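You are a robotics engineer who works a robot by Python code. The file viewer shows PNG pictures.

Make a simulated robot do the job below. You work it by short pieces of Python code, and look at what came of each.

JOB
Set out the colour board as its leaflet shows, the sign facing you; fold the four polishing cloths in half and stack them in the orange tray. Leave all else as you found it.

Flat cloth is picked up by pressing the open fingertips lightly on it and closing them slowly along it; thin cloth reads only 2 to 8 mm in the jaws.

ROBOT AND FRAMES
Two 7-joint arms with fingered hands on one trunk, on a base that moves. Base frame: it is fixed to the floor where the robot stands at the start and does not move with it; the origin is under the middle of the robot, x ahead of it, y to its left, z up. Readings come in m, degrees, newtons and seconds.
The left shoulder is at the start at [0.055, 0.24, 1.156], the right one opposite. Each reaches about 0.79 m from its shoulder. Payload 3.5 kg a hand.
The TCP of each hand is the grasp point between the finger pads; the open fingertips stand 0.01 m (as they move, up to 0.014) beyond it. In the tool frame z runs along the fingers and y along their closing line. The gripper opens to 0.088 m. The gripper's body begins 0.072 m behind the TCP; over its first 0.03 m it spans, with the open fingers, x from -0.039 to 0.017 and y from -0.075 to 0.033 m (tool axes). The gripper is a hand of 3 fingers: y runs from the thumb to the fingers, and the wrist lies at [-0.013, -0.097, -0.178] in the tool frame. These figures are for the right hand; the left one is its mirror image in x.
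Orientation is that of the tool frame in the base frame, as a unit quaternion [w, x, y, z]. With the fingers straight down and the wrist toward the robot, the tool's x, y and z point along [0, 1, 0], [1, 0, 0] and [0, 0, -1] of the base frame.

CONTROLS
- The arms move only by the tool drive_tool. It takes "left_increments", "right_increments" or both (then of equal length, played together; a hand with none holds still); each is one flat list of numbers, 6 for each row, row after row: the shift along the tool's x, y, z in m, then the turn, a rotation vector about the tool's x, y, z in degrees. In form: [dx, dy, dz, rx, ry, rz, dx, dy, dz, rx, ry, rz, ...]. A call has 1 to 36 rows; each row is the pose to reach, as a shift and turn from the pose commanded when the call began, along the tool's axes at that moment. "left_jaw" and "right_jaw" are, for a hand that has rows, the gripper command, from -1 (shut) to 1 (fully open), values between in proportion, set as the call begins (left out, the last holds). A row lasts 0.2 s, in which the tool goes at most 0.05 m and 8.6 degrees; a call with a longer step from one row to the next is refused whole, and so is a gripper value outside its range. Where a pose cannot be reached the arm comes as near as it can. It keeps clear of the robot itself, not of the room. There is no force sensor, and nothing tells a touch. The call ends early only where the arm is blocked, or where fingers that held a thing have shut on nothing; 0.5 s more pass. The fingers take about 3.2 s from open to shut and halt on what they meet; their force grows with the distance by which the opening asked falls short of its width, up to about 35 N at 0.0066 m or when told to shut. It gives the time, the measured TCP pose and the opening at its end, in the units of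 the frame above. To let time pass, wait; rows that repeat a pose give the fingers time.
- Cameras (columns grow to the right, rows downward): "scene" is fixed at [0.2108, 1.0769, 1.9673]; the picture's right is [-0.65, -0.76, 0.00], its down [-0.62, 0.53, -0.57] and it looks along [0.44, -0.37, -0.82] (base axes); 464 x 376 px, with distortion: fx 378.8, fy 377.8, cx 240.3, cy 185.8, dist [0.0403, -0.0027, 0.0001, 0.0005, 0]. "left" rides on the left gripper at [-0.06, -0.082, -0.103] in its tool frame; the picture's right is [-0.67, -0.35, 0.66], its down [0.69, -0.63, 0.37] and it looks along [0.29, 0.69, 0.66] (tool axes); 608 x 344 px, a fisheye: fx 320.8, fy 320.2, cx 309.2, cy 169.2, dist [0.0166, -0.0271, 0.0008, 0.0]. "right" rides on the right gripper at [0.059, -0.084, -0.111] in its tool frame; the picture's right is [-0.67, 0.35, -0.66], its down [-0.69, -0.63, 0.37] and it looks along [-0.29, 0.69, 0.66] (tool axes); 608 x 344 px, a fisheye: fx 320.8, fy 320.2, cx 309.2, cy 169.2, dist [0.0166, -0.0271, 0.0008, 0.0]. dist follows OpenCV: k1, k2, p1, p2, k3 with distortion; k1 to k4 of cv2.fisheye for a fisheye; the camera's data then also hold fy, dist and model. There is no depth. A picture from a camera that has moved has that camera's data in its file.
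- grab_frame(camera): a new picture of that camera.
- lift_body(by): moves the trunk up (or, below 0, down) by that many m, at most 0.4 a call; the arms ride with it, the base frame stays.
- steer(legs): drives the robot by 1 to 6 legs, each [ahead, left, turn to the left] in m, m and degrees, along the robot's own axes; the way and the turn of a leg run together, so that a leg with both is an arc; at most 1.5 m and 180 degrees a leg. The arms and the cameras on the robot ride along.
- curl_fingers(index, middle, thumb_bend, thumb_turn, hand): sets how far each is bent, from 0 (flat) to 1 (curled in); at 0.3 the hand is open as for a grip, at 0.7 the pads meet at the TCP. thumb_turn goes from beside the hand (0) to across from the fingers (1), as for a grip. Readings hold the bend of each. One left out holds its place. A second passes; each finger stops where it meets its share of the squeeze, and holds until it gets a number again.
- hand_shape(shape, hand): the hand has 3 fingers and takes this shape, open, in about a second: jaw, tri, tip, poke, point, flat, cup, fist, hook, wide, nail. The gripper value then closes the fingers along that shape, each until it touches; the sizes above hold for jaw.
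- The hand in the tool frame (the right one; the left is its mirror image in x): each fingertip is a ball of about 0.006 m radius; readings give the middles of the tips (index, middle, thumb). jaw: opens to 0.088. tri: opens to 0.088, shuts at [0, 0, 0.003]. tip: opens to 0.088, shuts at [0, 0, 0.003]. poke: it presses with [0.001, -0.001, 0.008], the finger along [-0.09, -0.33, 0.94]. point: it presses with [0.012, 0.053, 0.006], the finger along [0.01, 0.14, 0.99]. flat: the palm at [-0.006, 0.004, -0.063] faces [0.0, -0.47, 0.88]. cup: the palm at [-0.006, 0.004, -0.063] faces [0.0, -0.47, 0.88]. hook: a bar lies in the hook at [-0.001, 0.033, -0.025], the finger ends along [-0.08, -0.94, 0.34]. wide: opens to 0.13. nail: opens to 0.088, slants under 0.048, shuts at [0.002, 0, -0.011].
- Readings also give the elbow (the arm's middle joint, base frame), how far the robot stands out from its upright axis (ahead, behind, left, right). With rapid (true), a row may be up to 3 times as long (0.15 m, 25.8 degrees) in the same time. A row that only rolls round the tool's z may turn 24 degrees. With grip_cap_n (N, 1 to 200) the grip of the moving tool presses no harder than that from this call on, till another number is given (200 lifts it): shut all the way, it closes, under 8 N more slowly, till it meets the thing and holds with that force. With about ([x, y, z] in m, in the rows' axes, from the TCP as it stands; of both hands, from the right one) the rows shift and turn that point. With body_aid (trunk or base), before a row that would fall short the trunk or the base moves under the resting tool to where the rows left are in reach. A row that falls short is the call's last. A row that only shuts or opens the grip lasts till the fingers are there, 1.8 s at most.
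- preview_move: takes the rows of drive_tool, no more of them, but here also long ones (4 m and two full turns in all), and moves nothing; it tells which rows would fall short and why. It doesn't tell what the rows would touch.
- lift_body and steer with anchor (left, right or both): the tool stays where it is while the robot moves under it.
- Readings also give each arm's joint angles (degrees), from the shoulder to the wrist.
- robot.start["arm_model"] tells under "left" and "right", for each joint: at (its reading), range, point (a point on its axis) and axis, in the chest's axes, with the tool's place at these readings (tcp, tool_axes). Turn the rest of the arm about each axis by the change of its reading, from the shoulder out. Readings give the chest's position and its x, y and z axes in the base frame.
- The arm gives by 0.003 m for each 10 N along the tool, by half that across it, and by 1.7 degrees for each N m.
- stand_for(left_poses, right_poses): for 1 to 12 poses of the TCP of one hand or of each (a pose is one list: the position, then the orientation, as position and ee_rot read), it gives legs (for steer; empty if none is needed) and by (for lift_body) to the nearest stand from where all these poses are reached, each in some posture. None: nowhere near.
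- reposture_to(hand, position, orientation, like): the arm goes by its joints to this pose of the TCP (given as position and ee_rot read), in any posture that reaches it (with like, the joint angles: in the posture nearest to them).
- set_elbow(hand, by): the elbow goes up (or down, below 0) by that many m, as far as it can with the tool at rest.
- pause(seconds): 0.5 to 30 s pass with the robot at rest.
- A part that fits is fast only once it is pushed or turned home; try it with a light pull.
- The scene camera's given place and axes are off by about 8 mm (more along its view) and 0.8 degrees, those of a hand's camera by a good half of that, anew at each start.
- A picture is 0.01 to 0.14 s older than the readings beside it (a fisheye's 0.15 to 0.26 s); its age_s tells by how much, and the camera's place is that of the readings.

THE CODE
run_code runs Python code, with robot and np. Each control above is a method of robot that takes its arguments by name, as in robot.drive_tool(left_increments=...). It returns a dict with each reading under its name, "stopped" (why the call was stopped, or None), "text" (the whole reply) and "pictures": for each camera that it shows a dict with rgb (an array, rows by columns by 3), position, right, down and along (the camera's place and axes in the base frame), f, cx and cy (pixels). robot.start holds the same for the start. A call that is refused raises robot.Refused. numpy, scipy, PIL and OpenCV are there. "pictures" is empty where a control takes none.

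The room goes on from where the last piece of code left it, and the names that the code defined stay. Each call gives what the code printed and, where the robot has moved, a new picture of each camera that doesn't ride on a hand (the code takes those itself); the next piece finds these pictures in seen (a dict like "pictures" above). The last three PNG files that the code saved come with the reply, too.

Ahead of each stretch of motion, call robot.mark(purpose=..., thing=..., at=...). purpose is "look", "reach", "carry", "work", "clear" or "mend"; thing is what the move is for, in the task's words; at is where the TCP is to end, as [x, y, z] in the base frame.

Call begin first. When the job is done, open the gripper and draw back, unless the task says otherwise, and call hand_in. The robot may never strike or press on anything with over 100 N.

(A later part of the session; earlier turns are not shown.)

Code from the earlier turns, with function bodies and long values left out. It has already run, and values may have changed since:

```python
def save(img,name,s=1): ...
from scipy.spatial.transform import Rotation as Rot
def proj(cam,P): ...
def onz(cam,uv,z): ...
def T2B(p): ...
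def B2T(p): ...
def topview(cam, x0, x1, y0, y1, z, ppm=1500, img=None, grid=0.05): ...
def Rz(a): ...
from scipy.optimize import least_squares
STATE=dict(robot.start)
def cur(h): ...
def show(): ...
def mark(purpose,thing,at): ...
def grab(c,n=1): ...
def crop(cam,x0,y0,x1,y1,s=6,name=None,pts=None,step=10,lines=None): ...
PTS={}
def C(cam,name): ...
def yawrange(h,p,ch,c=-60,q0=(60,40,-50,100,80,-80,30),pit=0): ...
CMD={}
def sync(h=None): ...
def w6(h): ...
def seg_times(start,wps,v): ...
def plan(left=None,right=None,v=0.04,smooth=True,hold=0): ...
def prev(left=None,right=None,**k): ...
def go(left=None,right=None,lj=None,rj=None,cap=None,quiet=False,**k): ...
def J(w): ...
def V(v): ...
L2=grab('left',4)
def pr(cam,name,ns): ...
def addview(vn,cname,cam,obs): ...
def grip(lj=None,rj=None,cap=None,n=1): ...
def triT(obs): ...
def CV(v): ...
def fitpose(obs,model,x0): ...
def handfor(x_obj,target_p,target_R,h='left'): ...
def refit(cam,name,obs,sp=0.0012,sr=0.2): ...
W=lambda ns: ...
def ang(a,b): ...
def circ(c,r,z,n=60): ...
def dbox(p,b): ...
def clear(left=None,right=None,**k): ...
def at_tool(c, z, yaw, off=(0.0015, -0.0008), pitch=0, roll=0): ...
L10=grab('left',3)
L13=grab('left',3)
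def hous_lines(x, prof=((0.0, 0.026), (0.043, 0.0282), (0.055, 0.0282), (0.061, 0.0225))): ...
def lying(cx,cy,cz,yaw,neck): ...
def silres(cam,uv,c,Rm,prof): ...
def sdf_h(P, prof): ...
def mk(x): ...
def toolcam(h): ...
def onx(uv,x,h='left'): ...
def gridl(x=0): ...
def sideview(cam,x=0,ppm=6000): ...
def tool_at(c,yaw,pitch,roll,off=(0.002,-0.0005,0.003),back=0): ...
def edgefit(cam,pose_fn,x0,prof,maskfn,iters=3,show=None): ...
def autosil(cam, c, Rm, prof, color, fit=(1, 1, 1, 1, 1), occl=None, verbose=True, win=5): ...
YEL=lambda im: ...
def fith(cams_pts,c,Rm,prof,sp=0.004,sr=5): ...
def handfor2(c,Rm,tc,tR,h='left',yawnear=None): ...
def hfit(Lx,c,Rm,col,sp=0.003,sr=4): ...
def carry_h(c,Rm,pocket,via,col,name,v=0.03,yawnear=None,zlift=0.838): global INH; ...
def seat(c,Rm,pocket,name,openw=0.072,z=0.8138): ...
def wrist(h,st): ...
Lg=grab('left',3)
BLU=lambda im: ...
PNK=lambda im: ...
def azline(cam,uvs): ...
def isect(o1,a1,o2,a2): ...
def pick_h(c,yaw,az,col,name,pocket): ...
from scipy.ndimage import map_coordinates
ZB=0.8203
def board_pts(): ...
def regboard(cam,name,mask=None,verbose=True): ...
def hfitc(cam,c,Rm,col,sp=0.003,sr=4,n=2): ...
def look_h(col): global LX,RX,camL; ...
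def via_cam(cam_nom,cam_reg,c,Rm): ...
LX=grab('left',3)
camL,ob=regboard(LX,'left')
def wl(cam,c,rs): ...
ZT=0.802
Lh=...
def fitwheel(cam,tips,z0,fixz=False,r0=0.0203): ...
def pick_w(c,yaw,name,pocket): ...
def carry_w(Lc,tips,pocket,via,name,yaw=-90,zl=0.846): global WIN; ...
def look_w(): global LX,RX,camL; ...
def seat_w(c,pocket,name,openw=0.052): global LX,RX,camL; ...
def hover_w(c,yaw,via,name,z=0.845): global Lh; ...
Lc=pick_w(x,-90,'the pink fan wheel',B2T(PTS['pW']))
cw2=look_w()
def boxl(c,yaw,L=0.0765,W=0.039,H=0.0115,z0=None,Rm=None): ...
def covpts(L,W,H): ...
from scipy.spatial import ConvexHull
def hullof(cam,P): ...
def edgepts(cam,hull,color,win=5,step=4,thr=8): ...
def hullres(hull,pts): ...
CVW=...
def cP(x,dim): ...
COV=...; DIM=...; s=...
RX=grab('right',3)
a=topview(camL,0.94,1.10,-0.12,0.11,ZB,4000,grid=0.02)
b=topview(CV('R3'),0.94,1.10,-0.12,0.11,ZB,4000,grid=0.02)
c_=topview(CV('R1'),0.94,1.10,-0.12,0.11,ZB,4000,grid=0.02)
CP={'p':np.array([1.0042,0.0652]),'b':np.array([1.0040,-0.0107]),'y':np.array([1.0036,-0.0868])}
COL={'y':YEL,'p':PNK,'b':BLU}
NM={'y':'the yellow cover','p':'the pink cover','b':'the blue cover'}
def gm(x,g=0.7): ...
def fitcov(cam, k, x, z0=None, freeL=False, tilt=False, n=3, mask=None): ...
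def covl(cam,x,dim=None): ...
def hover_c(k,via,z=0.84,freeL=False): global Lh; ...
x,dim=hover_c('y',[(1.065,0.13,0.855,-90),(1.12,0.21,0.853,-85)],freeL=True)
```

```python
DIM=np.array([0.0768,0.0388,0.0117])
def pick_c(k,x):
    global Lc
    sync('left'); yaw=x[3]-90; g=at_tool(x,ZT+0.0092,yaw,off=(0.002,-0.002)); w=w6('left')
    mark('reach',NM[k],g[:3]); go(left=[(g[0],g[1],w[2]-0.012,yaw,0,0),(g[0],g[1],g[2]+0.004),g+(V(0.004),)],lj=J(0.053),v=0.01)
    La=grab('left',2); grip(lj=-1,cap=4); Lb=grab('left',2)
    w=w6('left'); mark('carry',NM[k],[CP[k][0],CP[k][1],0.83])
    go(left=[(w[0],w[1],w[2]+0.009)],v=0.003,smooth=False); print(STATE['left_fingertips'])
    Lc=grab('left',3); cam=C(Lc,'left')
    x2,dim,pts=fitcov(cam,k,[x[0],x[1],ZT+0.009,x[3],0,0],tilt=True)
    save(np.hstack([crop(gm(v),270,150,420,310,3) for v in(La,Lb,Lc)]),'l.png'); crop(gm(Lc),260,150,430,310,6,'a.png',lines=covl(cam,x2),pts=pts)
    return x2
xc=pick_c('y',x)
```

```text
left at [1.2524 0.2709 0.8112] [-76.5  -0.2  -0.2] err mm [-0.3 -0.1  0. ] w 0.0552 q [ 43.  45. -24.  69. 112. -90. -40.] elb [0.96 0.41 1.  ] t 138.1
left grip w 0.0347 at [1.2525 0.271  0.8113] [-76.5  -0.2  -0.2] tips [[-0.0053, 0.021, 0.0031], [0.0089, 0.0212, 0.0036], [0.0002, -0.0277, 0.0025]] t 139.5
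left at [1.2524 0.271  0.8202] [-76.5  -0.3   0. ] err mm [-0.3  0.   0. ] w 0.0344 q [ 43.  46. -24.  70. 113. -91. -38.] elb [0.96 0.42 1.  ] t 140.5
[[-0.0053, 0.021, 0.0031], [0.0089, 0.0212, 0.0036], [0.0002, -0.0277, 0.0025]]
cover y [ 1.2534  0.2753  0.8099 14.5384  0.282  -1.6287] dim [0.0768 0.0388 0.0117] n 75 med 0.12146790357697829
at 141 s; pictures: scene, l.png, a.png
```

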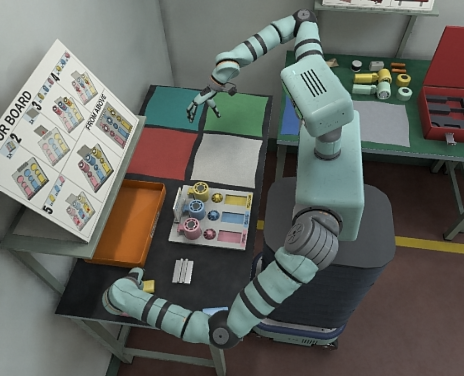

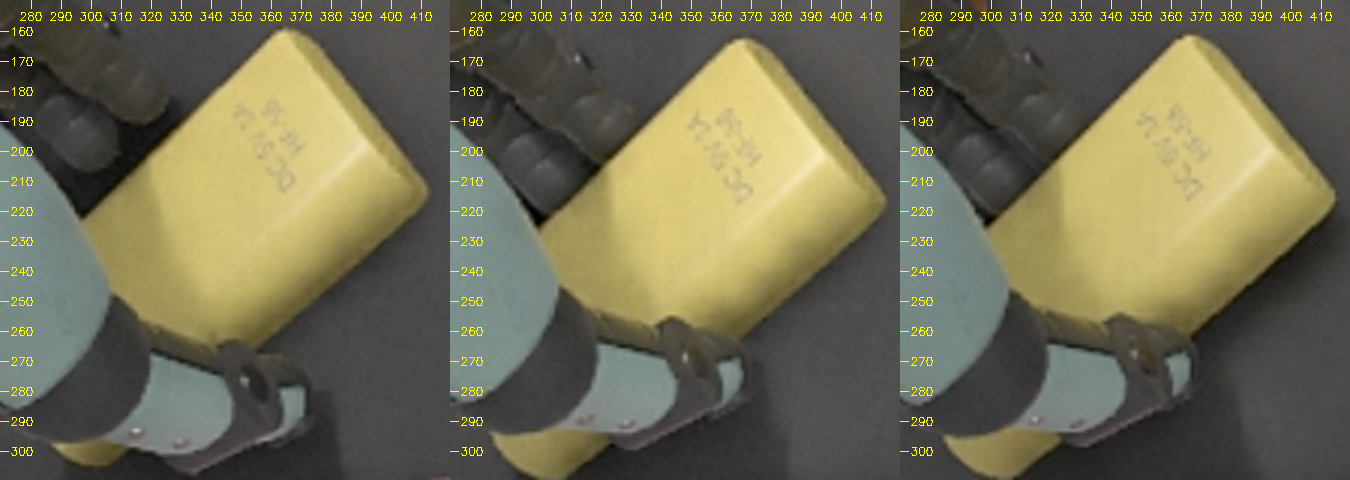

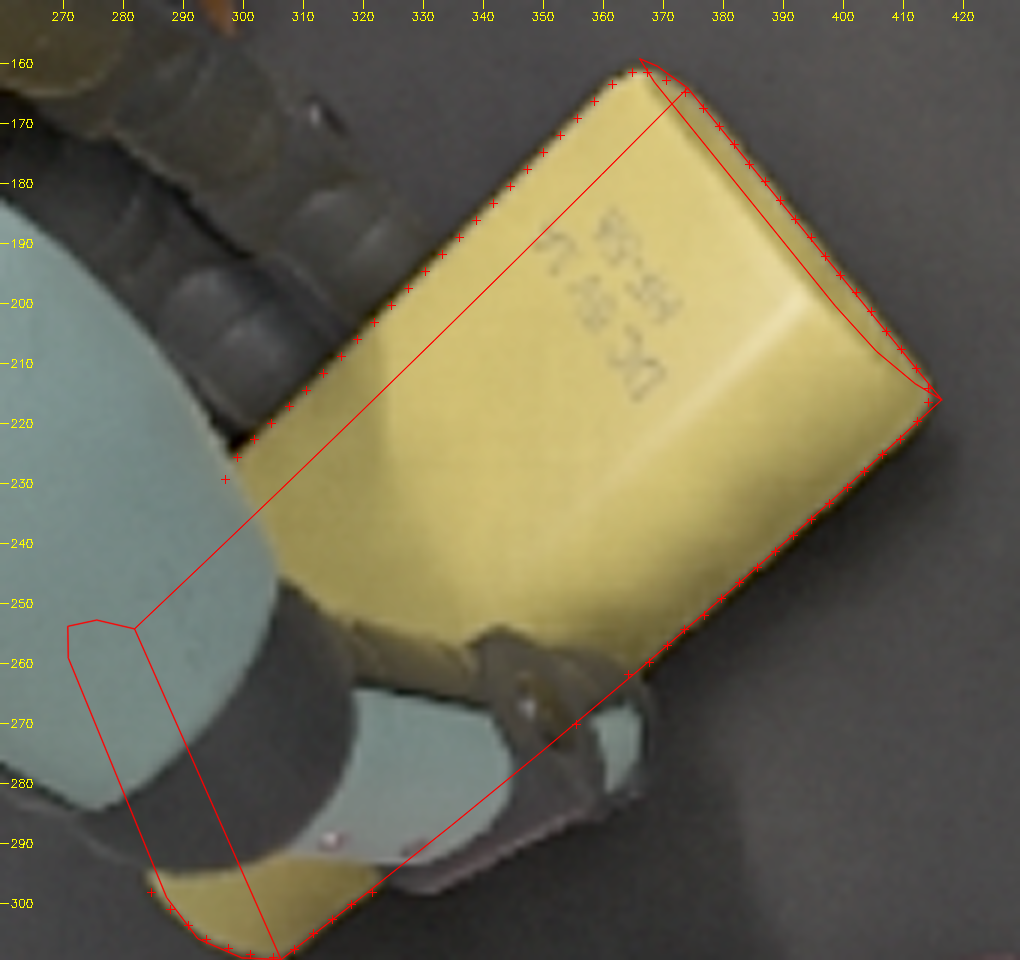

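```python
def carry_c(k,xc,via,zl=0.842):
    global CIN
    cam=C(Lc,'left'); p0,R0_=cur('left')
    x2,_,_=fitcov(cam,k,[xc[0],xc[1],p0[2]-0.0092,xc[3],0,0]); Rm=Rz(x2[3]); CIN=(R0_.T@(x2[:3]-p0),R0_.T@Rm)
    tg=handfor2(x2[:3],Rm,(CP[k][0],CP[k][1],ZB+0.0035),Rz(-0.1)); w=w6('left')
    path=[(w[0],w[1],zl,V(0.01))]+[(x_,y_,zl,*((1-s)*w[3:]+s*np.array(tg[3:]))) for x_,y_,s in via]+[(tg[0],tg[1],zl)+tg[3:],tg+(V(0.006),)]
    r=prev(left=path,v=0.035)
    if 'every row' not in r['text']: return
    mark('carry',NM[k],tg[:3]); r=go(left=path,v=0.035,hold=1)
    return look_c(k)
def look_c(k):
    global LX,RX,camL
    LX=grab('left',4); RX=grab('right',3); p0,R0_=cur('left')
    c=p0+R0_@CIN[0]; hull=hullof(C(LX,'left'),c+covpts(*(DIM+0.005))@(R0_@CIN[1]).T)
    camL,ob=regboard(LX,'left',mask=lambda q:hullres(hull,q[None])[0]<2)
    c,Rm=via_cam(C(LX,'left'),camL,c,R0_@CIN[1]); x=np.r_[c,Rot.from_matrix(Rm).as_euler('ZYX',degrees=True)]; print('cover',x,'off mm',(x[:2]-CP[k])*1000,STATE['left_fingertips'])
    crop(gm(LX),260,140,440,320,6,'l.png',lines=covl(camL,x)+[proj(camL,rect(CP[k]))]); crop(RX,0,40,110,230,5,'r.png')
    return x
def rect(c,z=ZB,L=0.0787,W=0.0425):
    P=np.array([(-1,-1),(-1,1),(1,1),(1,-1),(-1,-1)])*[L/2,W/2]; P=np.vstack([np.linspace(a,b,8) for a,b in zip(P[:-1],P[1:])]); return T2B(np.c_[P+c[:2],np.full(len(P),z)])
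xx=carry_c('y',xc,[(1.10,0.22,0.5),(1.01,0.13,1)])
```

```text
cover y [ 1.253   0.2759  0.8108 14.6321  0.0097 -0.0119] dim [0.0768 0.0388 0.0117] n 77 med 0.1964902442020282
20 rows: every row is in reach
left 
left at [ 1.0023 -0.0912  0.8325] [-90.8   0.1  -0. ] err mm [ 0.3  0.2 -0.7] w 0.0338 q [ 39.  15. -54. 114.  74. -94.  16.] elb [0.94 0.27 0.91] t 145.5
reg n 20 med 0.22599264799377616 [ 0.2 -0.1  0.2] [-0.02  0.   -0.05]
cover [ 1.004  -0.0867  0.8228  0.3474  0.0823 -0.3616] off mm [0.3583 0.0776] [[-0.0053, 0.021, 0.0031], [0.0089, 0.0212, 0.0036], [0.0002, -0.0277, 0.0025]]
at 146 s; pictures: scene, l.png, r.png
```

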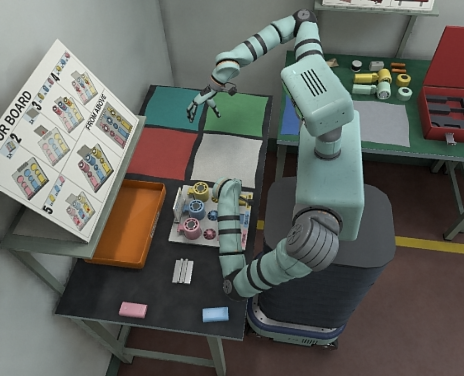

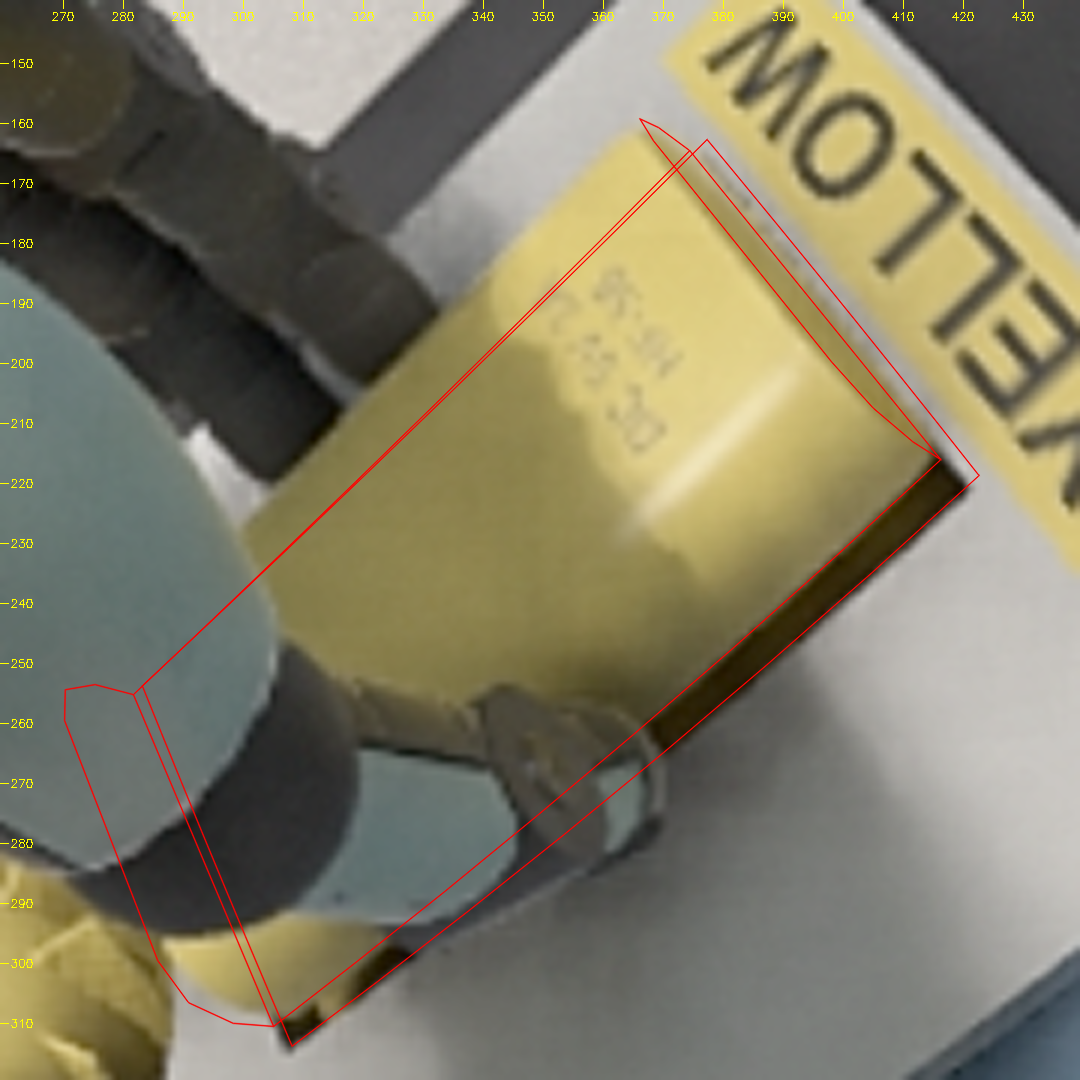

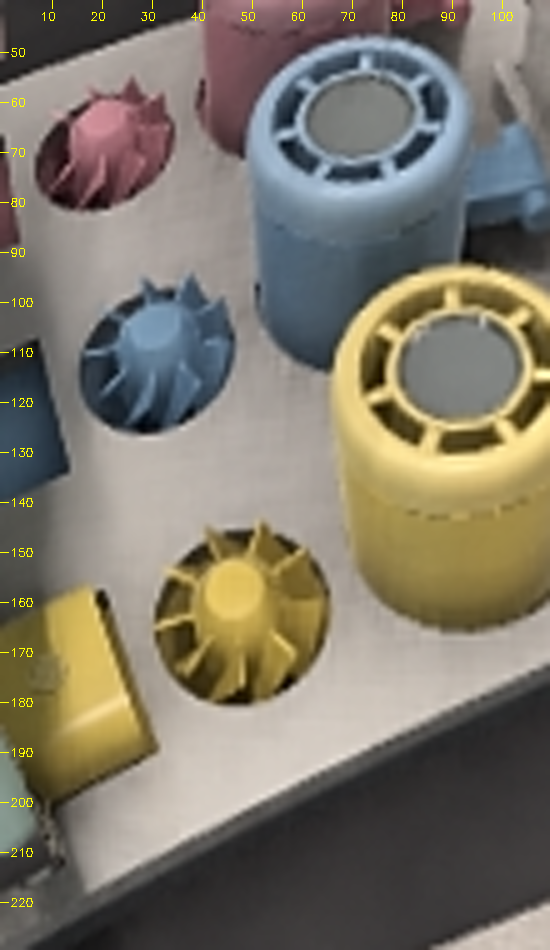

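```python
print('pocket',B2T(onz(camL,[(421.2,221),(307.5,314.5),(383,172)],ZB)))
print('cover',B2T(onz(camL,[(416,215.3),(306,309),(383,173.5)],xx[2])))
g6=gm(LX,0.6); save(np.hstack([crop(g6,380,165,430,235,12),crop(g6,280,270,330,340,12)]),'l.png')
camR,_=regboard(RX,'right'); crop(gm(RX),0,145,50,205,16,'r.png',lines=[proj(camR,rect(CP['y']))]+covl(camR,xx))
```

```text
pocket [[ 0.9654 -0.0652  0.8203]
 [ 1.0435 -0.0655  0.8203]
 [ 0.9651 -0.101   0.8203]]
cover [[ 0.9653 -0.0679  0.8228]
 [ 1.0412 -0.0674  0.8228]
 [ 0.9652 -0.0984  0.8228]]
reg n 129 med 0.18081947657061326 [-1.4 -1.   0.3] [ 0.02  0.   -0.09]
at 146 s; pictures: l.png, r.png
```

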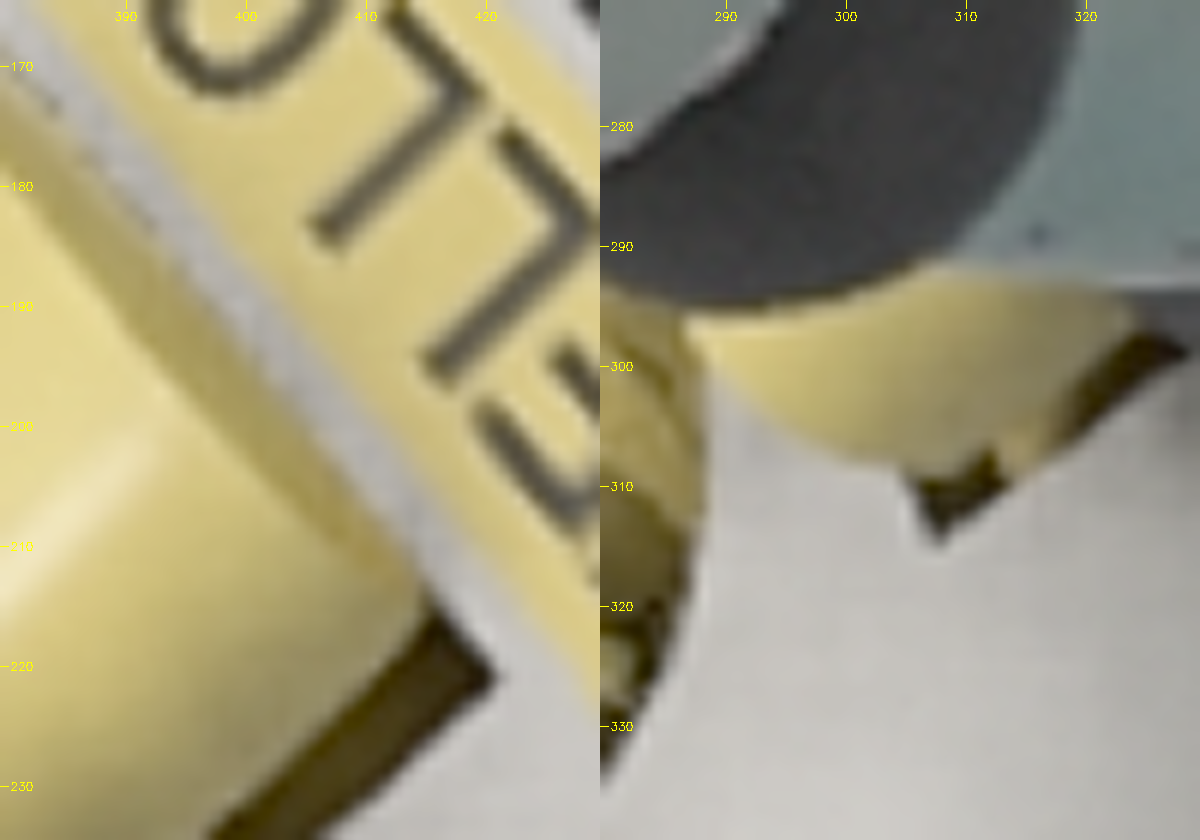

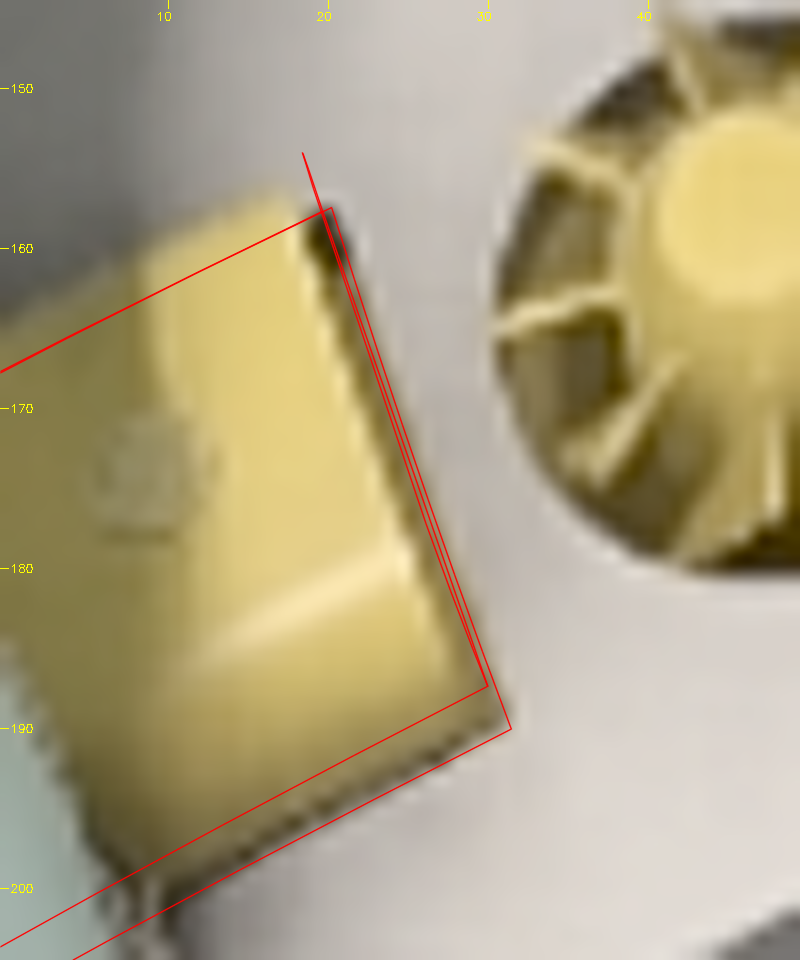

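```python
DIM=np.array([0.0755,0.039,0.0117])
def seat_c(k,d,dz):
    global LX,RX,camL
    w=w6('left')
    go(left=[(w[0]+d[0],w[1]+d[1],w[2]-0.0005),(w[0]+d[0],w[1]+d[1],w[2]+dz)],v=0.002,smooth=False,hold=1)
    La=grab('left',2)
    mark('clear',NM[k],[w[0],w[1],0.86]); grip(lj=J(0.052))
    LX=grab('left',3); RX=grab('right',3)
    save(np.hstack([crop(gm(La),280,140,435,325,5),crop(gm(LX),280,140,435,325,5)]),'l.png'); crop(RX,0,40,110,230,5,'r.png')
seat_c('y',(0.0013,0.0006),-0.003)
```

```text
left at [ 1.0032 -0.091   0.8299] [-90.8   0.3   0. ] err mm [-0.1 -0.3 -0.3] w 0.0341 q [ 39.  15. -54. 114.  73. -93.  16.] elb [0.94 0.27 0.91] t 146.4
left grip w 0.0542 at [ 1.0032 -0.091   0.8299] [-90.8   0.1  -0. ] tips [[-0.0056, 0.0327, 0.0039], [0.0089, 0.0366, 0.0035], [0.001, -0.0305, 0.0029]] t 147.9
at 148 s; pictures: scene, l.png, r.png
```

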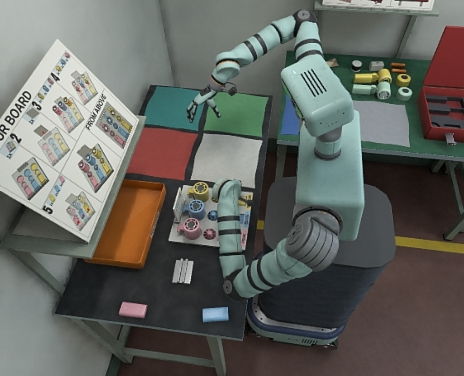

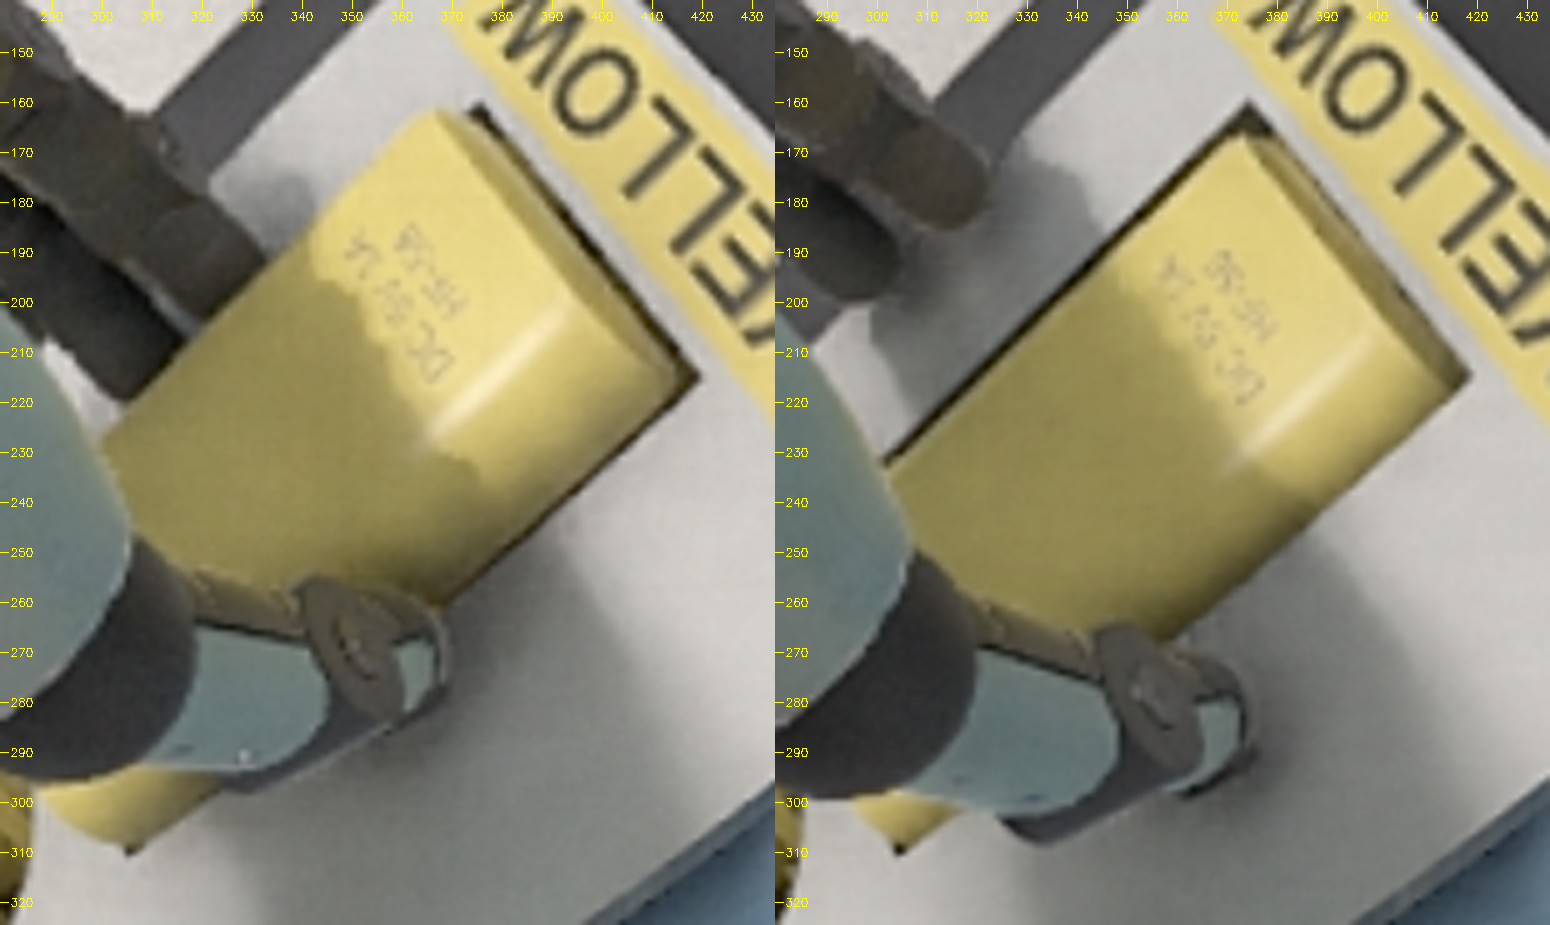

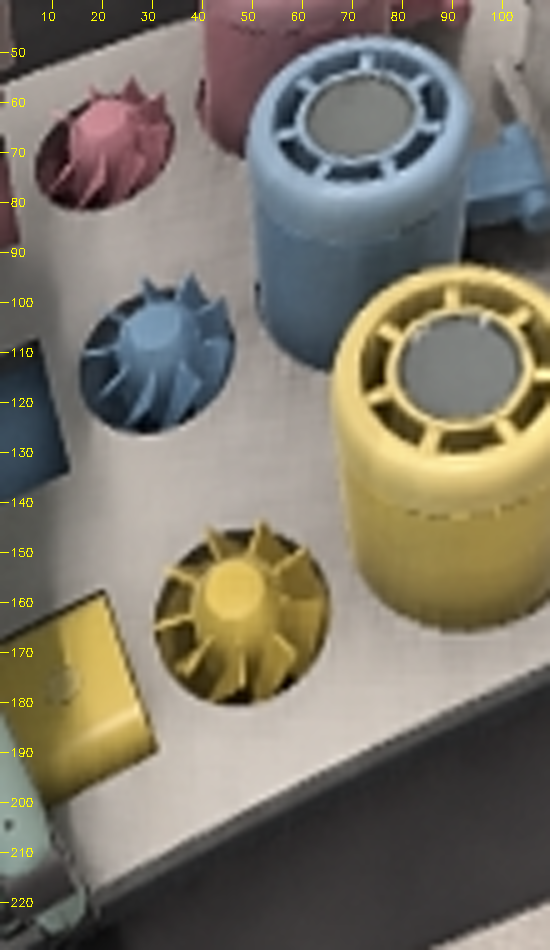

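```python
import inspect
print(COV, CP, DIM)
show()
```

```text
{'y': array([ 1.2541,  0.2725, 13.5965]), 'p': array([ 1.2614,  0.3437, -0.2509]), 'b': array([ 1.0101,  0.3257, 11.7574])} {'p': array([1.0042, 0.0652]), 'b': array([ 1.004 , -0.0107]), 'y': array([ 1.0036, -0.0868])} [0.0755 0.039  0.0117]
t 147.9 base T [ 0.7075 -0.0013] -0.2 chest [ 0.7175 -0.0031  1.16  ] pitch 7.4 [-0.237, 0.217] [0.5, 0.26, 0.34, 0.59]
left [ 1.0032 -0.091   0.8299] ypr [-90.8   0.1  -0. ] w 0.0542 elbow [0.9415 0.2675 0.912 ] [39.0, 14.7, -53.9, 114.0, 73.3, -93.4, 15.8]
right [ 1.1415 -0.2918  1.021 ] ypr [19.9  0.  10.2] w 0.0877 elbow [ 0.831  -0.5194  1.265 ] [105.0, 103.9, -102.3, 126.5, -96.9, 43.2, -164.5]
at 148 s; pictures: none, as the robot has not moved
```

```python
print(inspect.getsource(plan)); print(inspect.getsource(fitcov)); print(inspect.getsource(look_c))
res=hover_c('b',[(1.005,0.0,0.85,-88),(1.008,0.22,0.85,-80)])
print(res)
```

```text
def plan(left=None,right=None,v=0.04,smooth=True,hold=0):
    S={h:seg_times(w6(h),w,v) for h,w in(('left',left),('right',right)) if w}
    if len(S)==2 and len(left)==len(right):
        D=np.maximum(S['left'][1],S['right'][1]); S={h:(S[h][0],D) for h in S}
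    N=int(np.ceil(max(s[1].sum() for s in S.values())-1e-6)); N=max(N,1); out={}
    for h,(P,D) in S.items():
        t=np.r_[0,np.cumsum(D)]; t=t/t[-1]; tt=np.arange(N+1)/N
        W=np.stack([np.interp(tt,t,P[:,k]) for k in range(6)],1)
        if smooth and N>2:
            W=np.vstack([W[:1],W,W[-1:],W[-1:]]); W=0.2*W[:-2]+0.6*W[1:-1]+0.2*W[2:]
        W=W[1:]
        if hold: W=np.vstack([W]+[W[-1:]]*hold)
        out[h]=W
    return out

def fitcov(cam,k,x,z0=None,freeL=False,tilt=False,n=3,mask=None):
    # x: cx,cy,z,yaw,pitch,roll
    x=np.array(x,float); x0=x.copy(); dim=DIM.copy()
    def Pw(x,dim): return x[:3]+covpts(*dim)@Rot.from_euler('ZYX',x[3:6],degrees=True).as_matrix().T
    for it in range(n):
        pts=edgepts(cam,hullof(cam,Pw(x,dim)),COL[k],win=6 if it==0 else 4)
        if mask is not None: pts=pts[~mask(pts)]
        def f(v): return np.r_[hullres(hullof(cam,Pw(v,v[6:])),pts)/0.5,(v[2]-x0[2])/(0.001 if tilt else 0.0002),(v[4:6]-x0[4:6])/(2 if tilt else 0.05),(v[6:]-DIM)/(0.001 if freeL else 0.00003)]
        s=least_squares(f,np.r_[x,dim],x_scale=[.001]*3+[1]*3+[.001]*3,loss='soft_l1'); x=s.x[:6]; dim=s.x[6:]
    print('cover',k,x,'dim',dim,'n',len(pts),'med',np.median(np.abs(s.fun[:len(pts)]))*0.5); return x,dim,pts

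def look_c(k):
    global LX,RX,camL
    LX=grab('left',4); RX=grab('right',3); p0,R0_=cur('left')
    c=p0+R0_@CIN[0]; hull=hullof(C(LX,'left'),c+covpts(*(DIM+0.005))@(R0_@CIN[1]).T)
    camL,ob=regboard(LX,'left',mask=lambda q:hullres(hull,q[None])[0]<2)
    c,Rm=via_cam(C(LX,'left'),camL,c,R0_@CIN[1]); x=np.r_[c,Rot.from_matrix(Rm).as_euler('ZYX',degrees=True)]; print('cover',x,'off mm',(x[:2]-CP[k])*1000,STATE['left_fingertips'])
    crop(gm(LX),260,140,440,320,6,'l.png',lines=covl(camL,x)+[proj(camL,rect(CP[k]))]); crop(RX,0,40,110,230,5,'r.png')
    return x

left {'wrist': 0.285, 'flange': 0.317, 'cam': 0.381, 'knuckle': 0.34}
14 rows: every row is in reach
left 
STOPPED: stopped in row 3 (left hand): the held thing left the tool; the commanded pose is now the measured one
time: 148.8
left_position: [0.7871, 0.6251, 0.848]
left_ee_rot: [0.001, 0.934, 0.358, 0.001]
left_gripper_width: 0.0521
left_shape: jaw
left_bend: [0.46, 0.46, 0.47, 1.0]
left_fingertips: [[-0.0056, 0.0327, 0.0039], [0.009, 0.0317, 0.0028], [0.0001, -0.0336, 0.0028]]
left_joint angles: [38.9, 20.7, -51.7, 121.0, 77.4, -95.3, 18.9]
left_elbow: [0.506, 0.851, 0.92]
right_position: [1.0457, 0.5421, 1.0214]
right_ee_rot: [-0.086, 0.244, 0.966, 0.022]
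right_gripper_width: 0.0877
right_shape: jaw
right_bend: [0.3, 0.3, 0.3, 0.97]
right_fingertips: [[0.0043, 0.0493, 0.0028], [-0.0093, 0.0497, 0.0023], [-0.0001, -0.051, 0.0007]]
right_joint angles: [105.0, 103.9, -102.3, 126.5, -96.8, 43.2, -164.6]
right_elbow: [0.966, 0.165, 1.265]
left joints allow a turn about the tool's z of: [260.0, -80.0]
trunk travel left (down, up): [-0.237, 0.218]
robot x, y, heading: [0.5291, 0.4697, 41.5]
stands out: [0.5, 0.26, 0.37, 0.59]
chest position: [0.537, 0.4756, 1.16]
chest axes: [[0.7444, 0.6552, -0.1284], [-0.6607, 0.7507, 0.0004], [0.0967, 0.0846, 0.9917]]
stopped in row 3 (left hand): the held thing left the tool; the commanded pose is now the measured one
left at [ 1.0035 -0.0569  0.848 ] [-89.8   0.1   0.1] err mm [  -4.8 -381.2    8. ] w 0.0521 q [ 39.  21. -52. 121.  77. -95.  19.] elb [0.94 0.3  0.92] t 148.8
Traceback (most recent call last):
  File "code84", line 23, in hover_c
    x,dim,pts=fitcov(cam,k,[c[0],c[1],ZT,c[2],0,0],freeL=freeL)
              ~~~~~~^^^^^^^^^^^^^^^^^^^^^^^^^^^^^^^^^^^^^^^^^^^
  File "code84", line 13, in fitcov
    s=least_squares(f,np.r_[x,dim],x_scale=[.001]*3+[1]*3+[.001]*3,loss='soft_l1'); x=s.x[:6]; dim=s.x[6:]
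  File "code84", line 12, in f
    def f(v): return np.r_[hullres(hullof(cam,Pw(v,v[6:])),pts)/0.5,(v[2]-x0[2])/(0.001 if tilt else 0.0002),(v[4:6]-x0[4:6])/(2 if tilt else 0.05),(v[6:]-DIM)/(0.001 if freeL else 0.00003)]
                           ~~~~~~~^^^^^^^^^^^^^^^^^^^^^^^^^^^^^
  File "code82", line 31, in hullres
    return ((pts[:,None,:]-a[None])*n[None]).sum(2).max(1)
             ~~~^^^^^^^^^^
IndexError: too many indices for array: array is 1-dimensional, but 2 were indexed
at 149 s; pictures: scene
```

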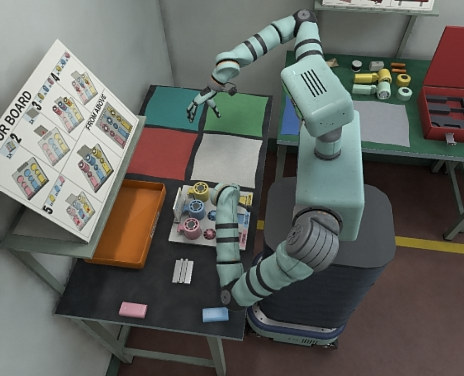

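```python
sync()
L=grab('left',3); R_=grab('right',3); S=grab('scene',4)
save(gm(L)['rgb'] if isinstance(gm(L),dict) else gm(L),'l.png'); crop(R_,0,20,160,250,4,'r.png'); crop(S,150,160,280,270,7,'s.png')
print(CMD['left'][0],w6('left'))
```

```text
[ 1.0035 -0.0569  0.848 ] [  1.0035  -0.0569   0.848  -89.7567   0.148    0.066 ]
at 149 s; pictures: l.png, r.png, s.png
```

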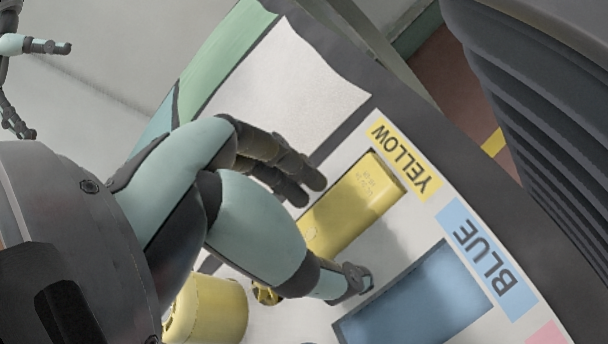

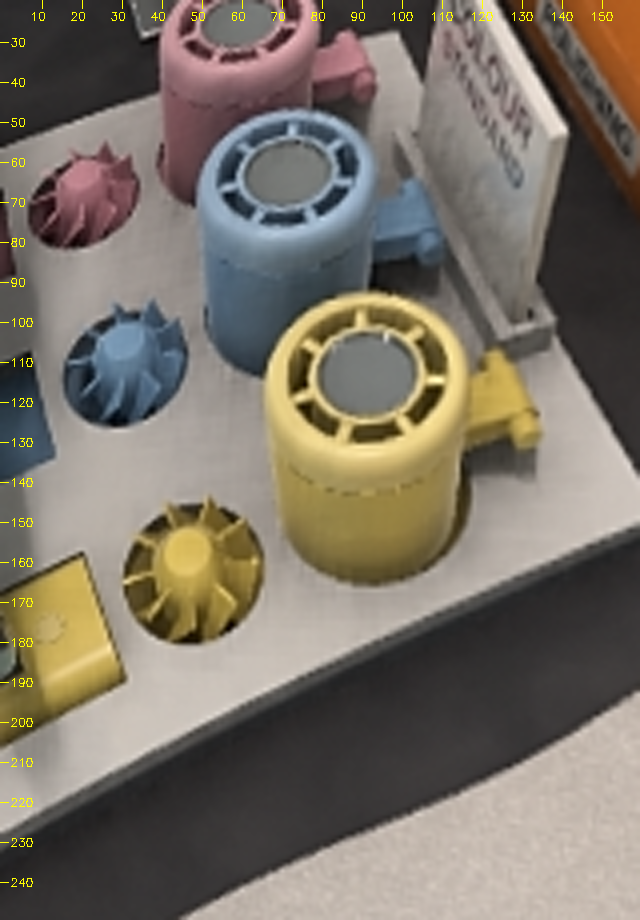

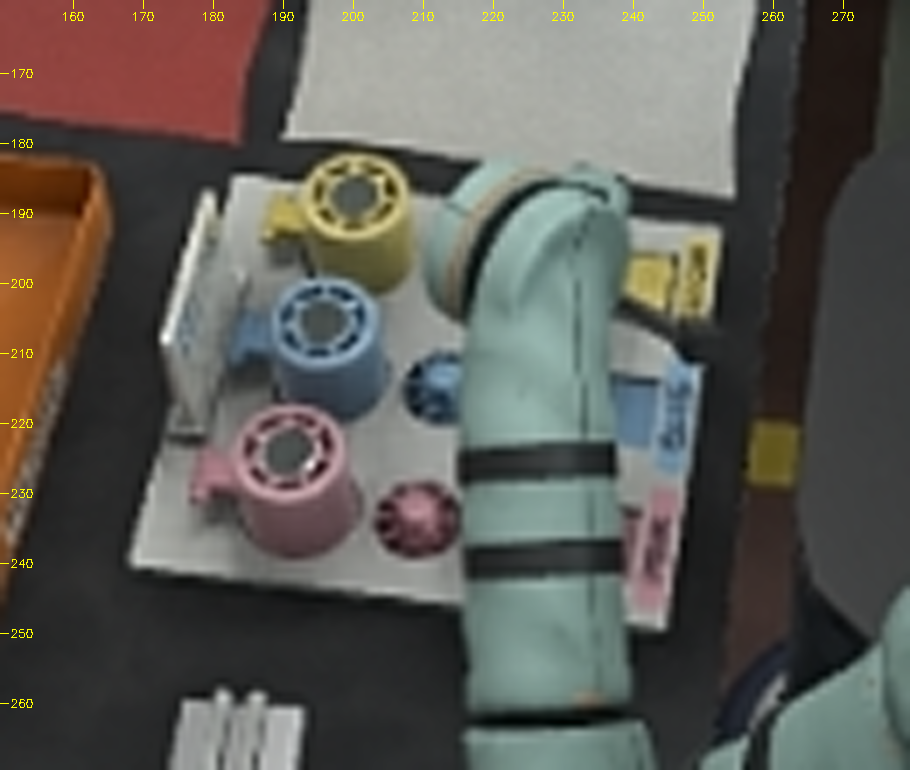

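```python
res=hover_c('b',[(1.008,0.22,0.85,-80)])
print(res)
```

```text
left {'wrist': 0.288, 'flange': 0.318, 'cam': 0.383, 'knuckle': 0.34}
12 rows: every row is in reach
left 
left at [1.0089 0.3241 0.839 ] [-78.6   0.1   0.1] err mm [ 0.5 -0.2 -1. ] w 0.0521 q [-11.  69.   2. 122. 118. -78. -39.] elb [0.73 0.52 1.05] t 152.0
cover b [ 1.008   0.3254  0.8016 11.9527 -0.0059  0.0079] dim [0.0755 0.039  0.0117] n 67 med 0.15176056872591825
(array([ 1.008 ,  0.3254,  0.8016, 11.9527, -0.0059,  0.0079]), array([0.0755, 0.039 , 0.0117]))
at 152 s; pictures: scene, l.png
```

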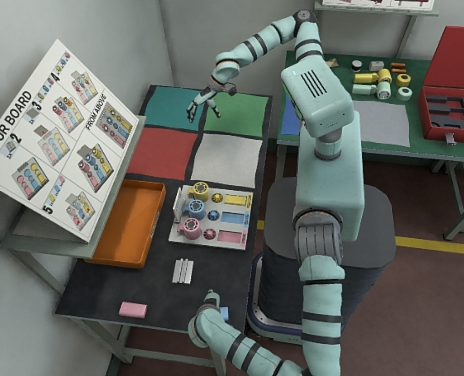

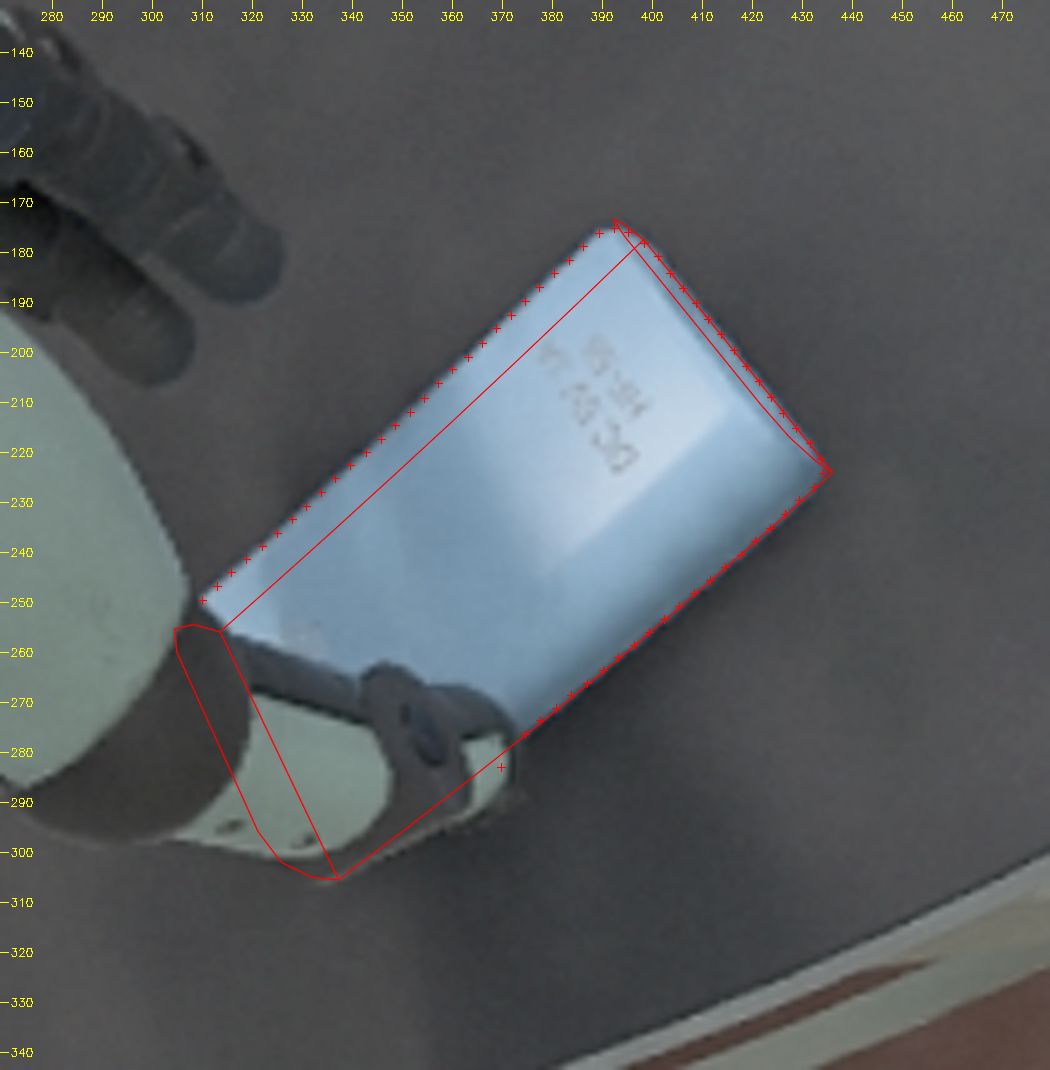

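```python
xc=pick_c('b',res[0])
```

```text
left at [1.0061 0.3224 0.8115] [-77.6   0.1  -0.1] err mm [-0.4 -0.6  0.3] w 0.053 q [-11.  65.  -1. 120. 114. -76. -41.] elb [0.73 0.51 1.03] t 153.2
left grip w 0.0344 at [1.0061 0.3226 0.8118] [-77.6   0.1  -0.1] tips [[-0.005, 0.0223, 0.003], [0.0093, 0.0234, 0.0026], [0.0, -0.0256, 0.0029]] t 154.7
left at [1.0059 0.3222 0.8203] [-77.6  -0.    0. ] err mm [-0.6 -0.9  0.1] w 0.0322 q [-12.  66.   0. 120. 115. -76. -40.] elb [0.73 0.52 1.04] t 155.6
[[-0.0055, 0.0217, 0.0041], [0.0093, 0.0226, 0.0034], [0.0, -0.0256, 0.0029]]
cover b [ 1.0078  0.326   0.8102 12.6319  0.3295  0.532 ] dim [0.0755 0.039  0.0117] n 76 med 0.16751856140284582
at 156 s; pictures: scene, l.png, a.png
```

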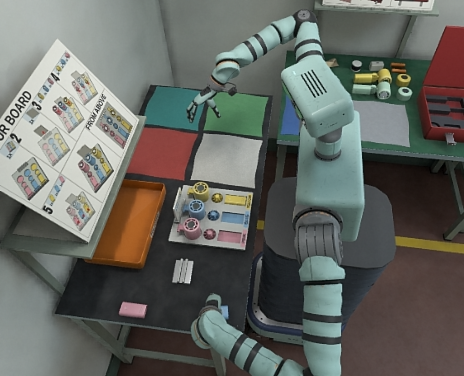

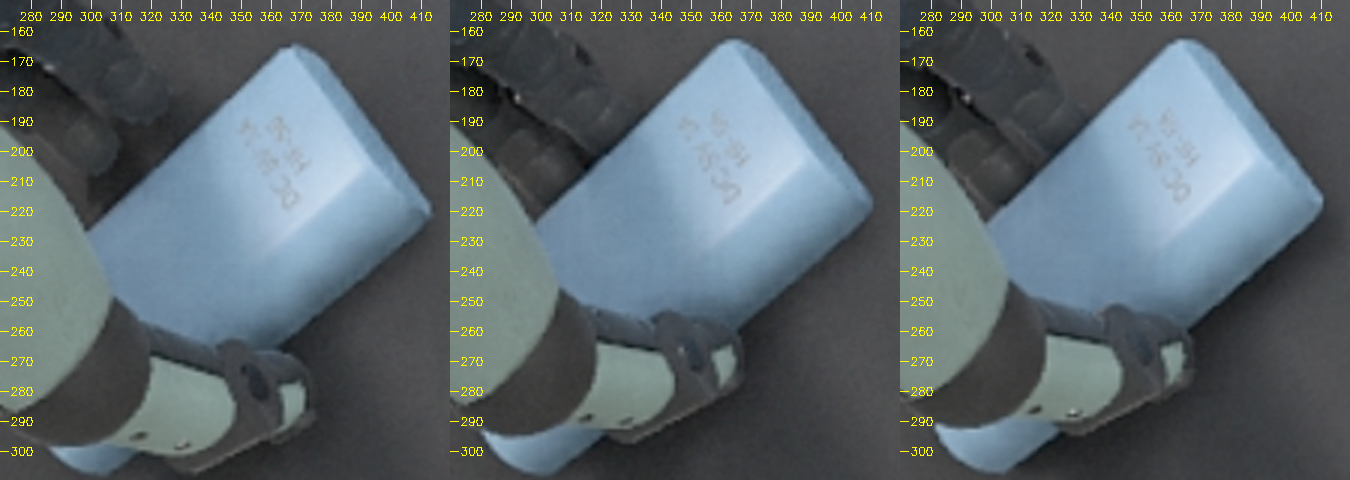

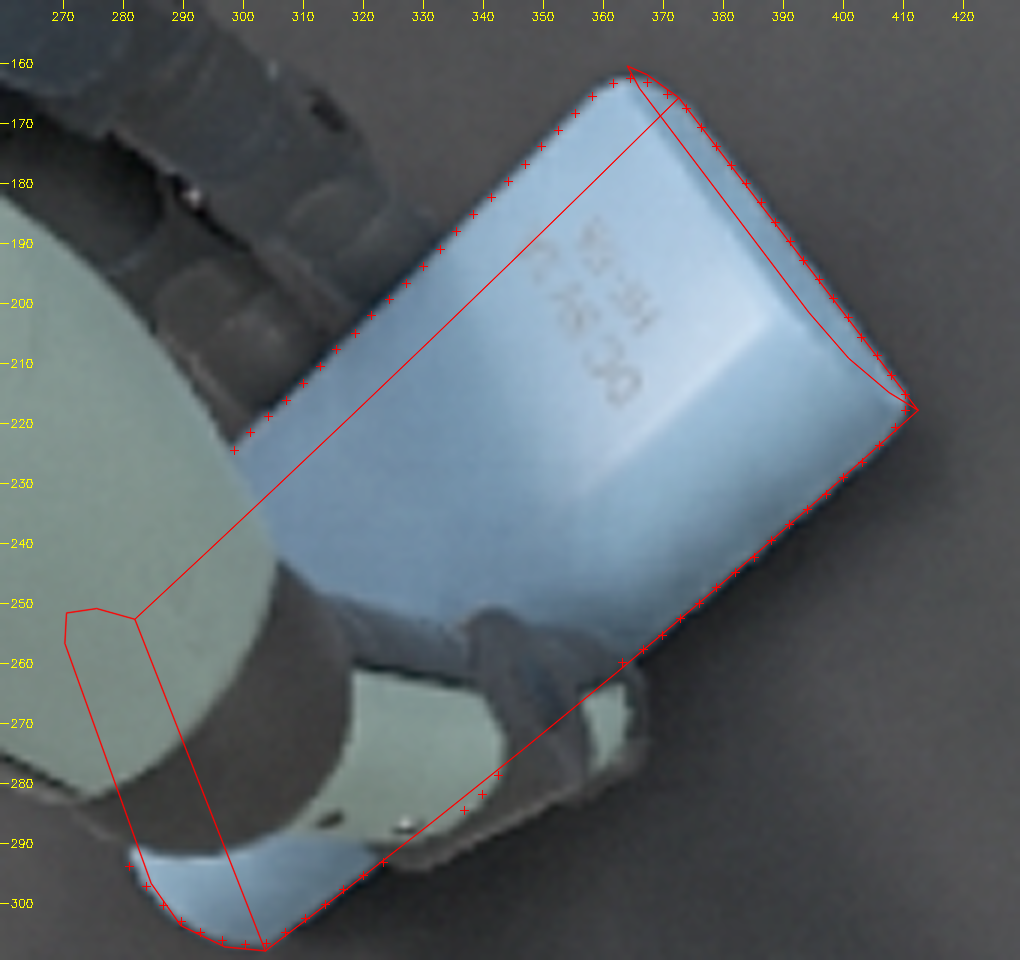

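```python
xx=carry_c('b',xc,[(1.004,0.15,0.7)])
```

```text
cover b [ 1.0078  0.3259  0.8102 12.7216  0.0008  0.0103] dim [0.0755 0.039  0.0117] n 75 med 0.17961827040577916
15 rows: every row is in reach
left 
left at [ 1.003  -0.0138  0.8349] [-90.5   0.   -0.3] err mm [ 1.1 -0.8  1.1] w 0.0329 q [ 34.  28. -49. 125.  80. -92.  13.] elb [0.93 0.34 0.92] t 159.7
reg n 45 med 0.36563584539325794 [0.4 0.  0.2] [-0.06  0.01 -0.13]
cover [ 1.0055 -0.0105  0.8244 -0.0434  0.3289 -0.0083] off mm [1.5416 0.2328] [[-0.0055, 0.0217, 0.0041], [0.0107, 0.022, 0.0032], [0.0, -0.0256, 0.0029]]
at 160 s; pictures: scene, l.png, r.png
```

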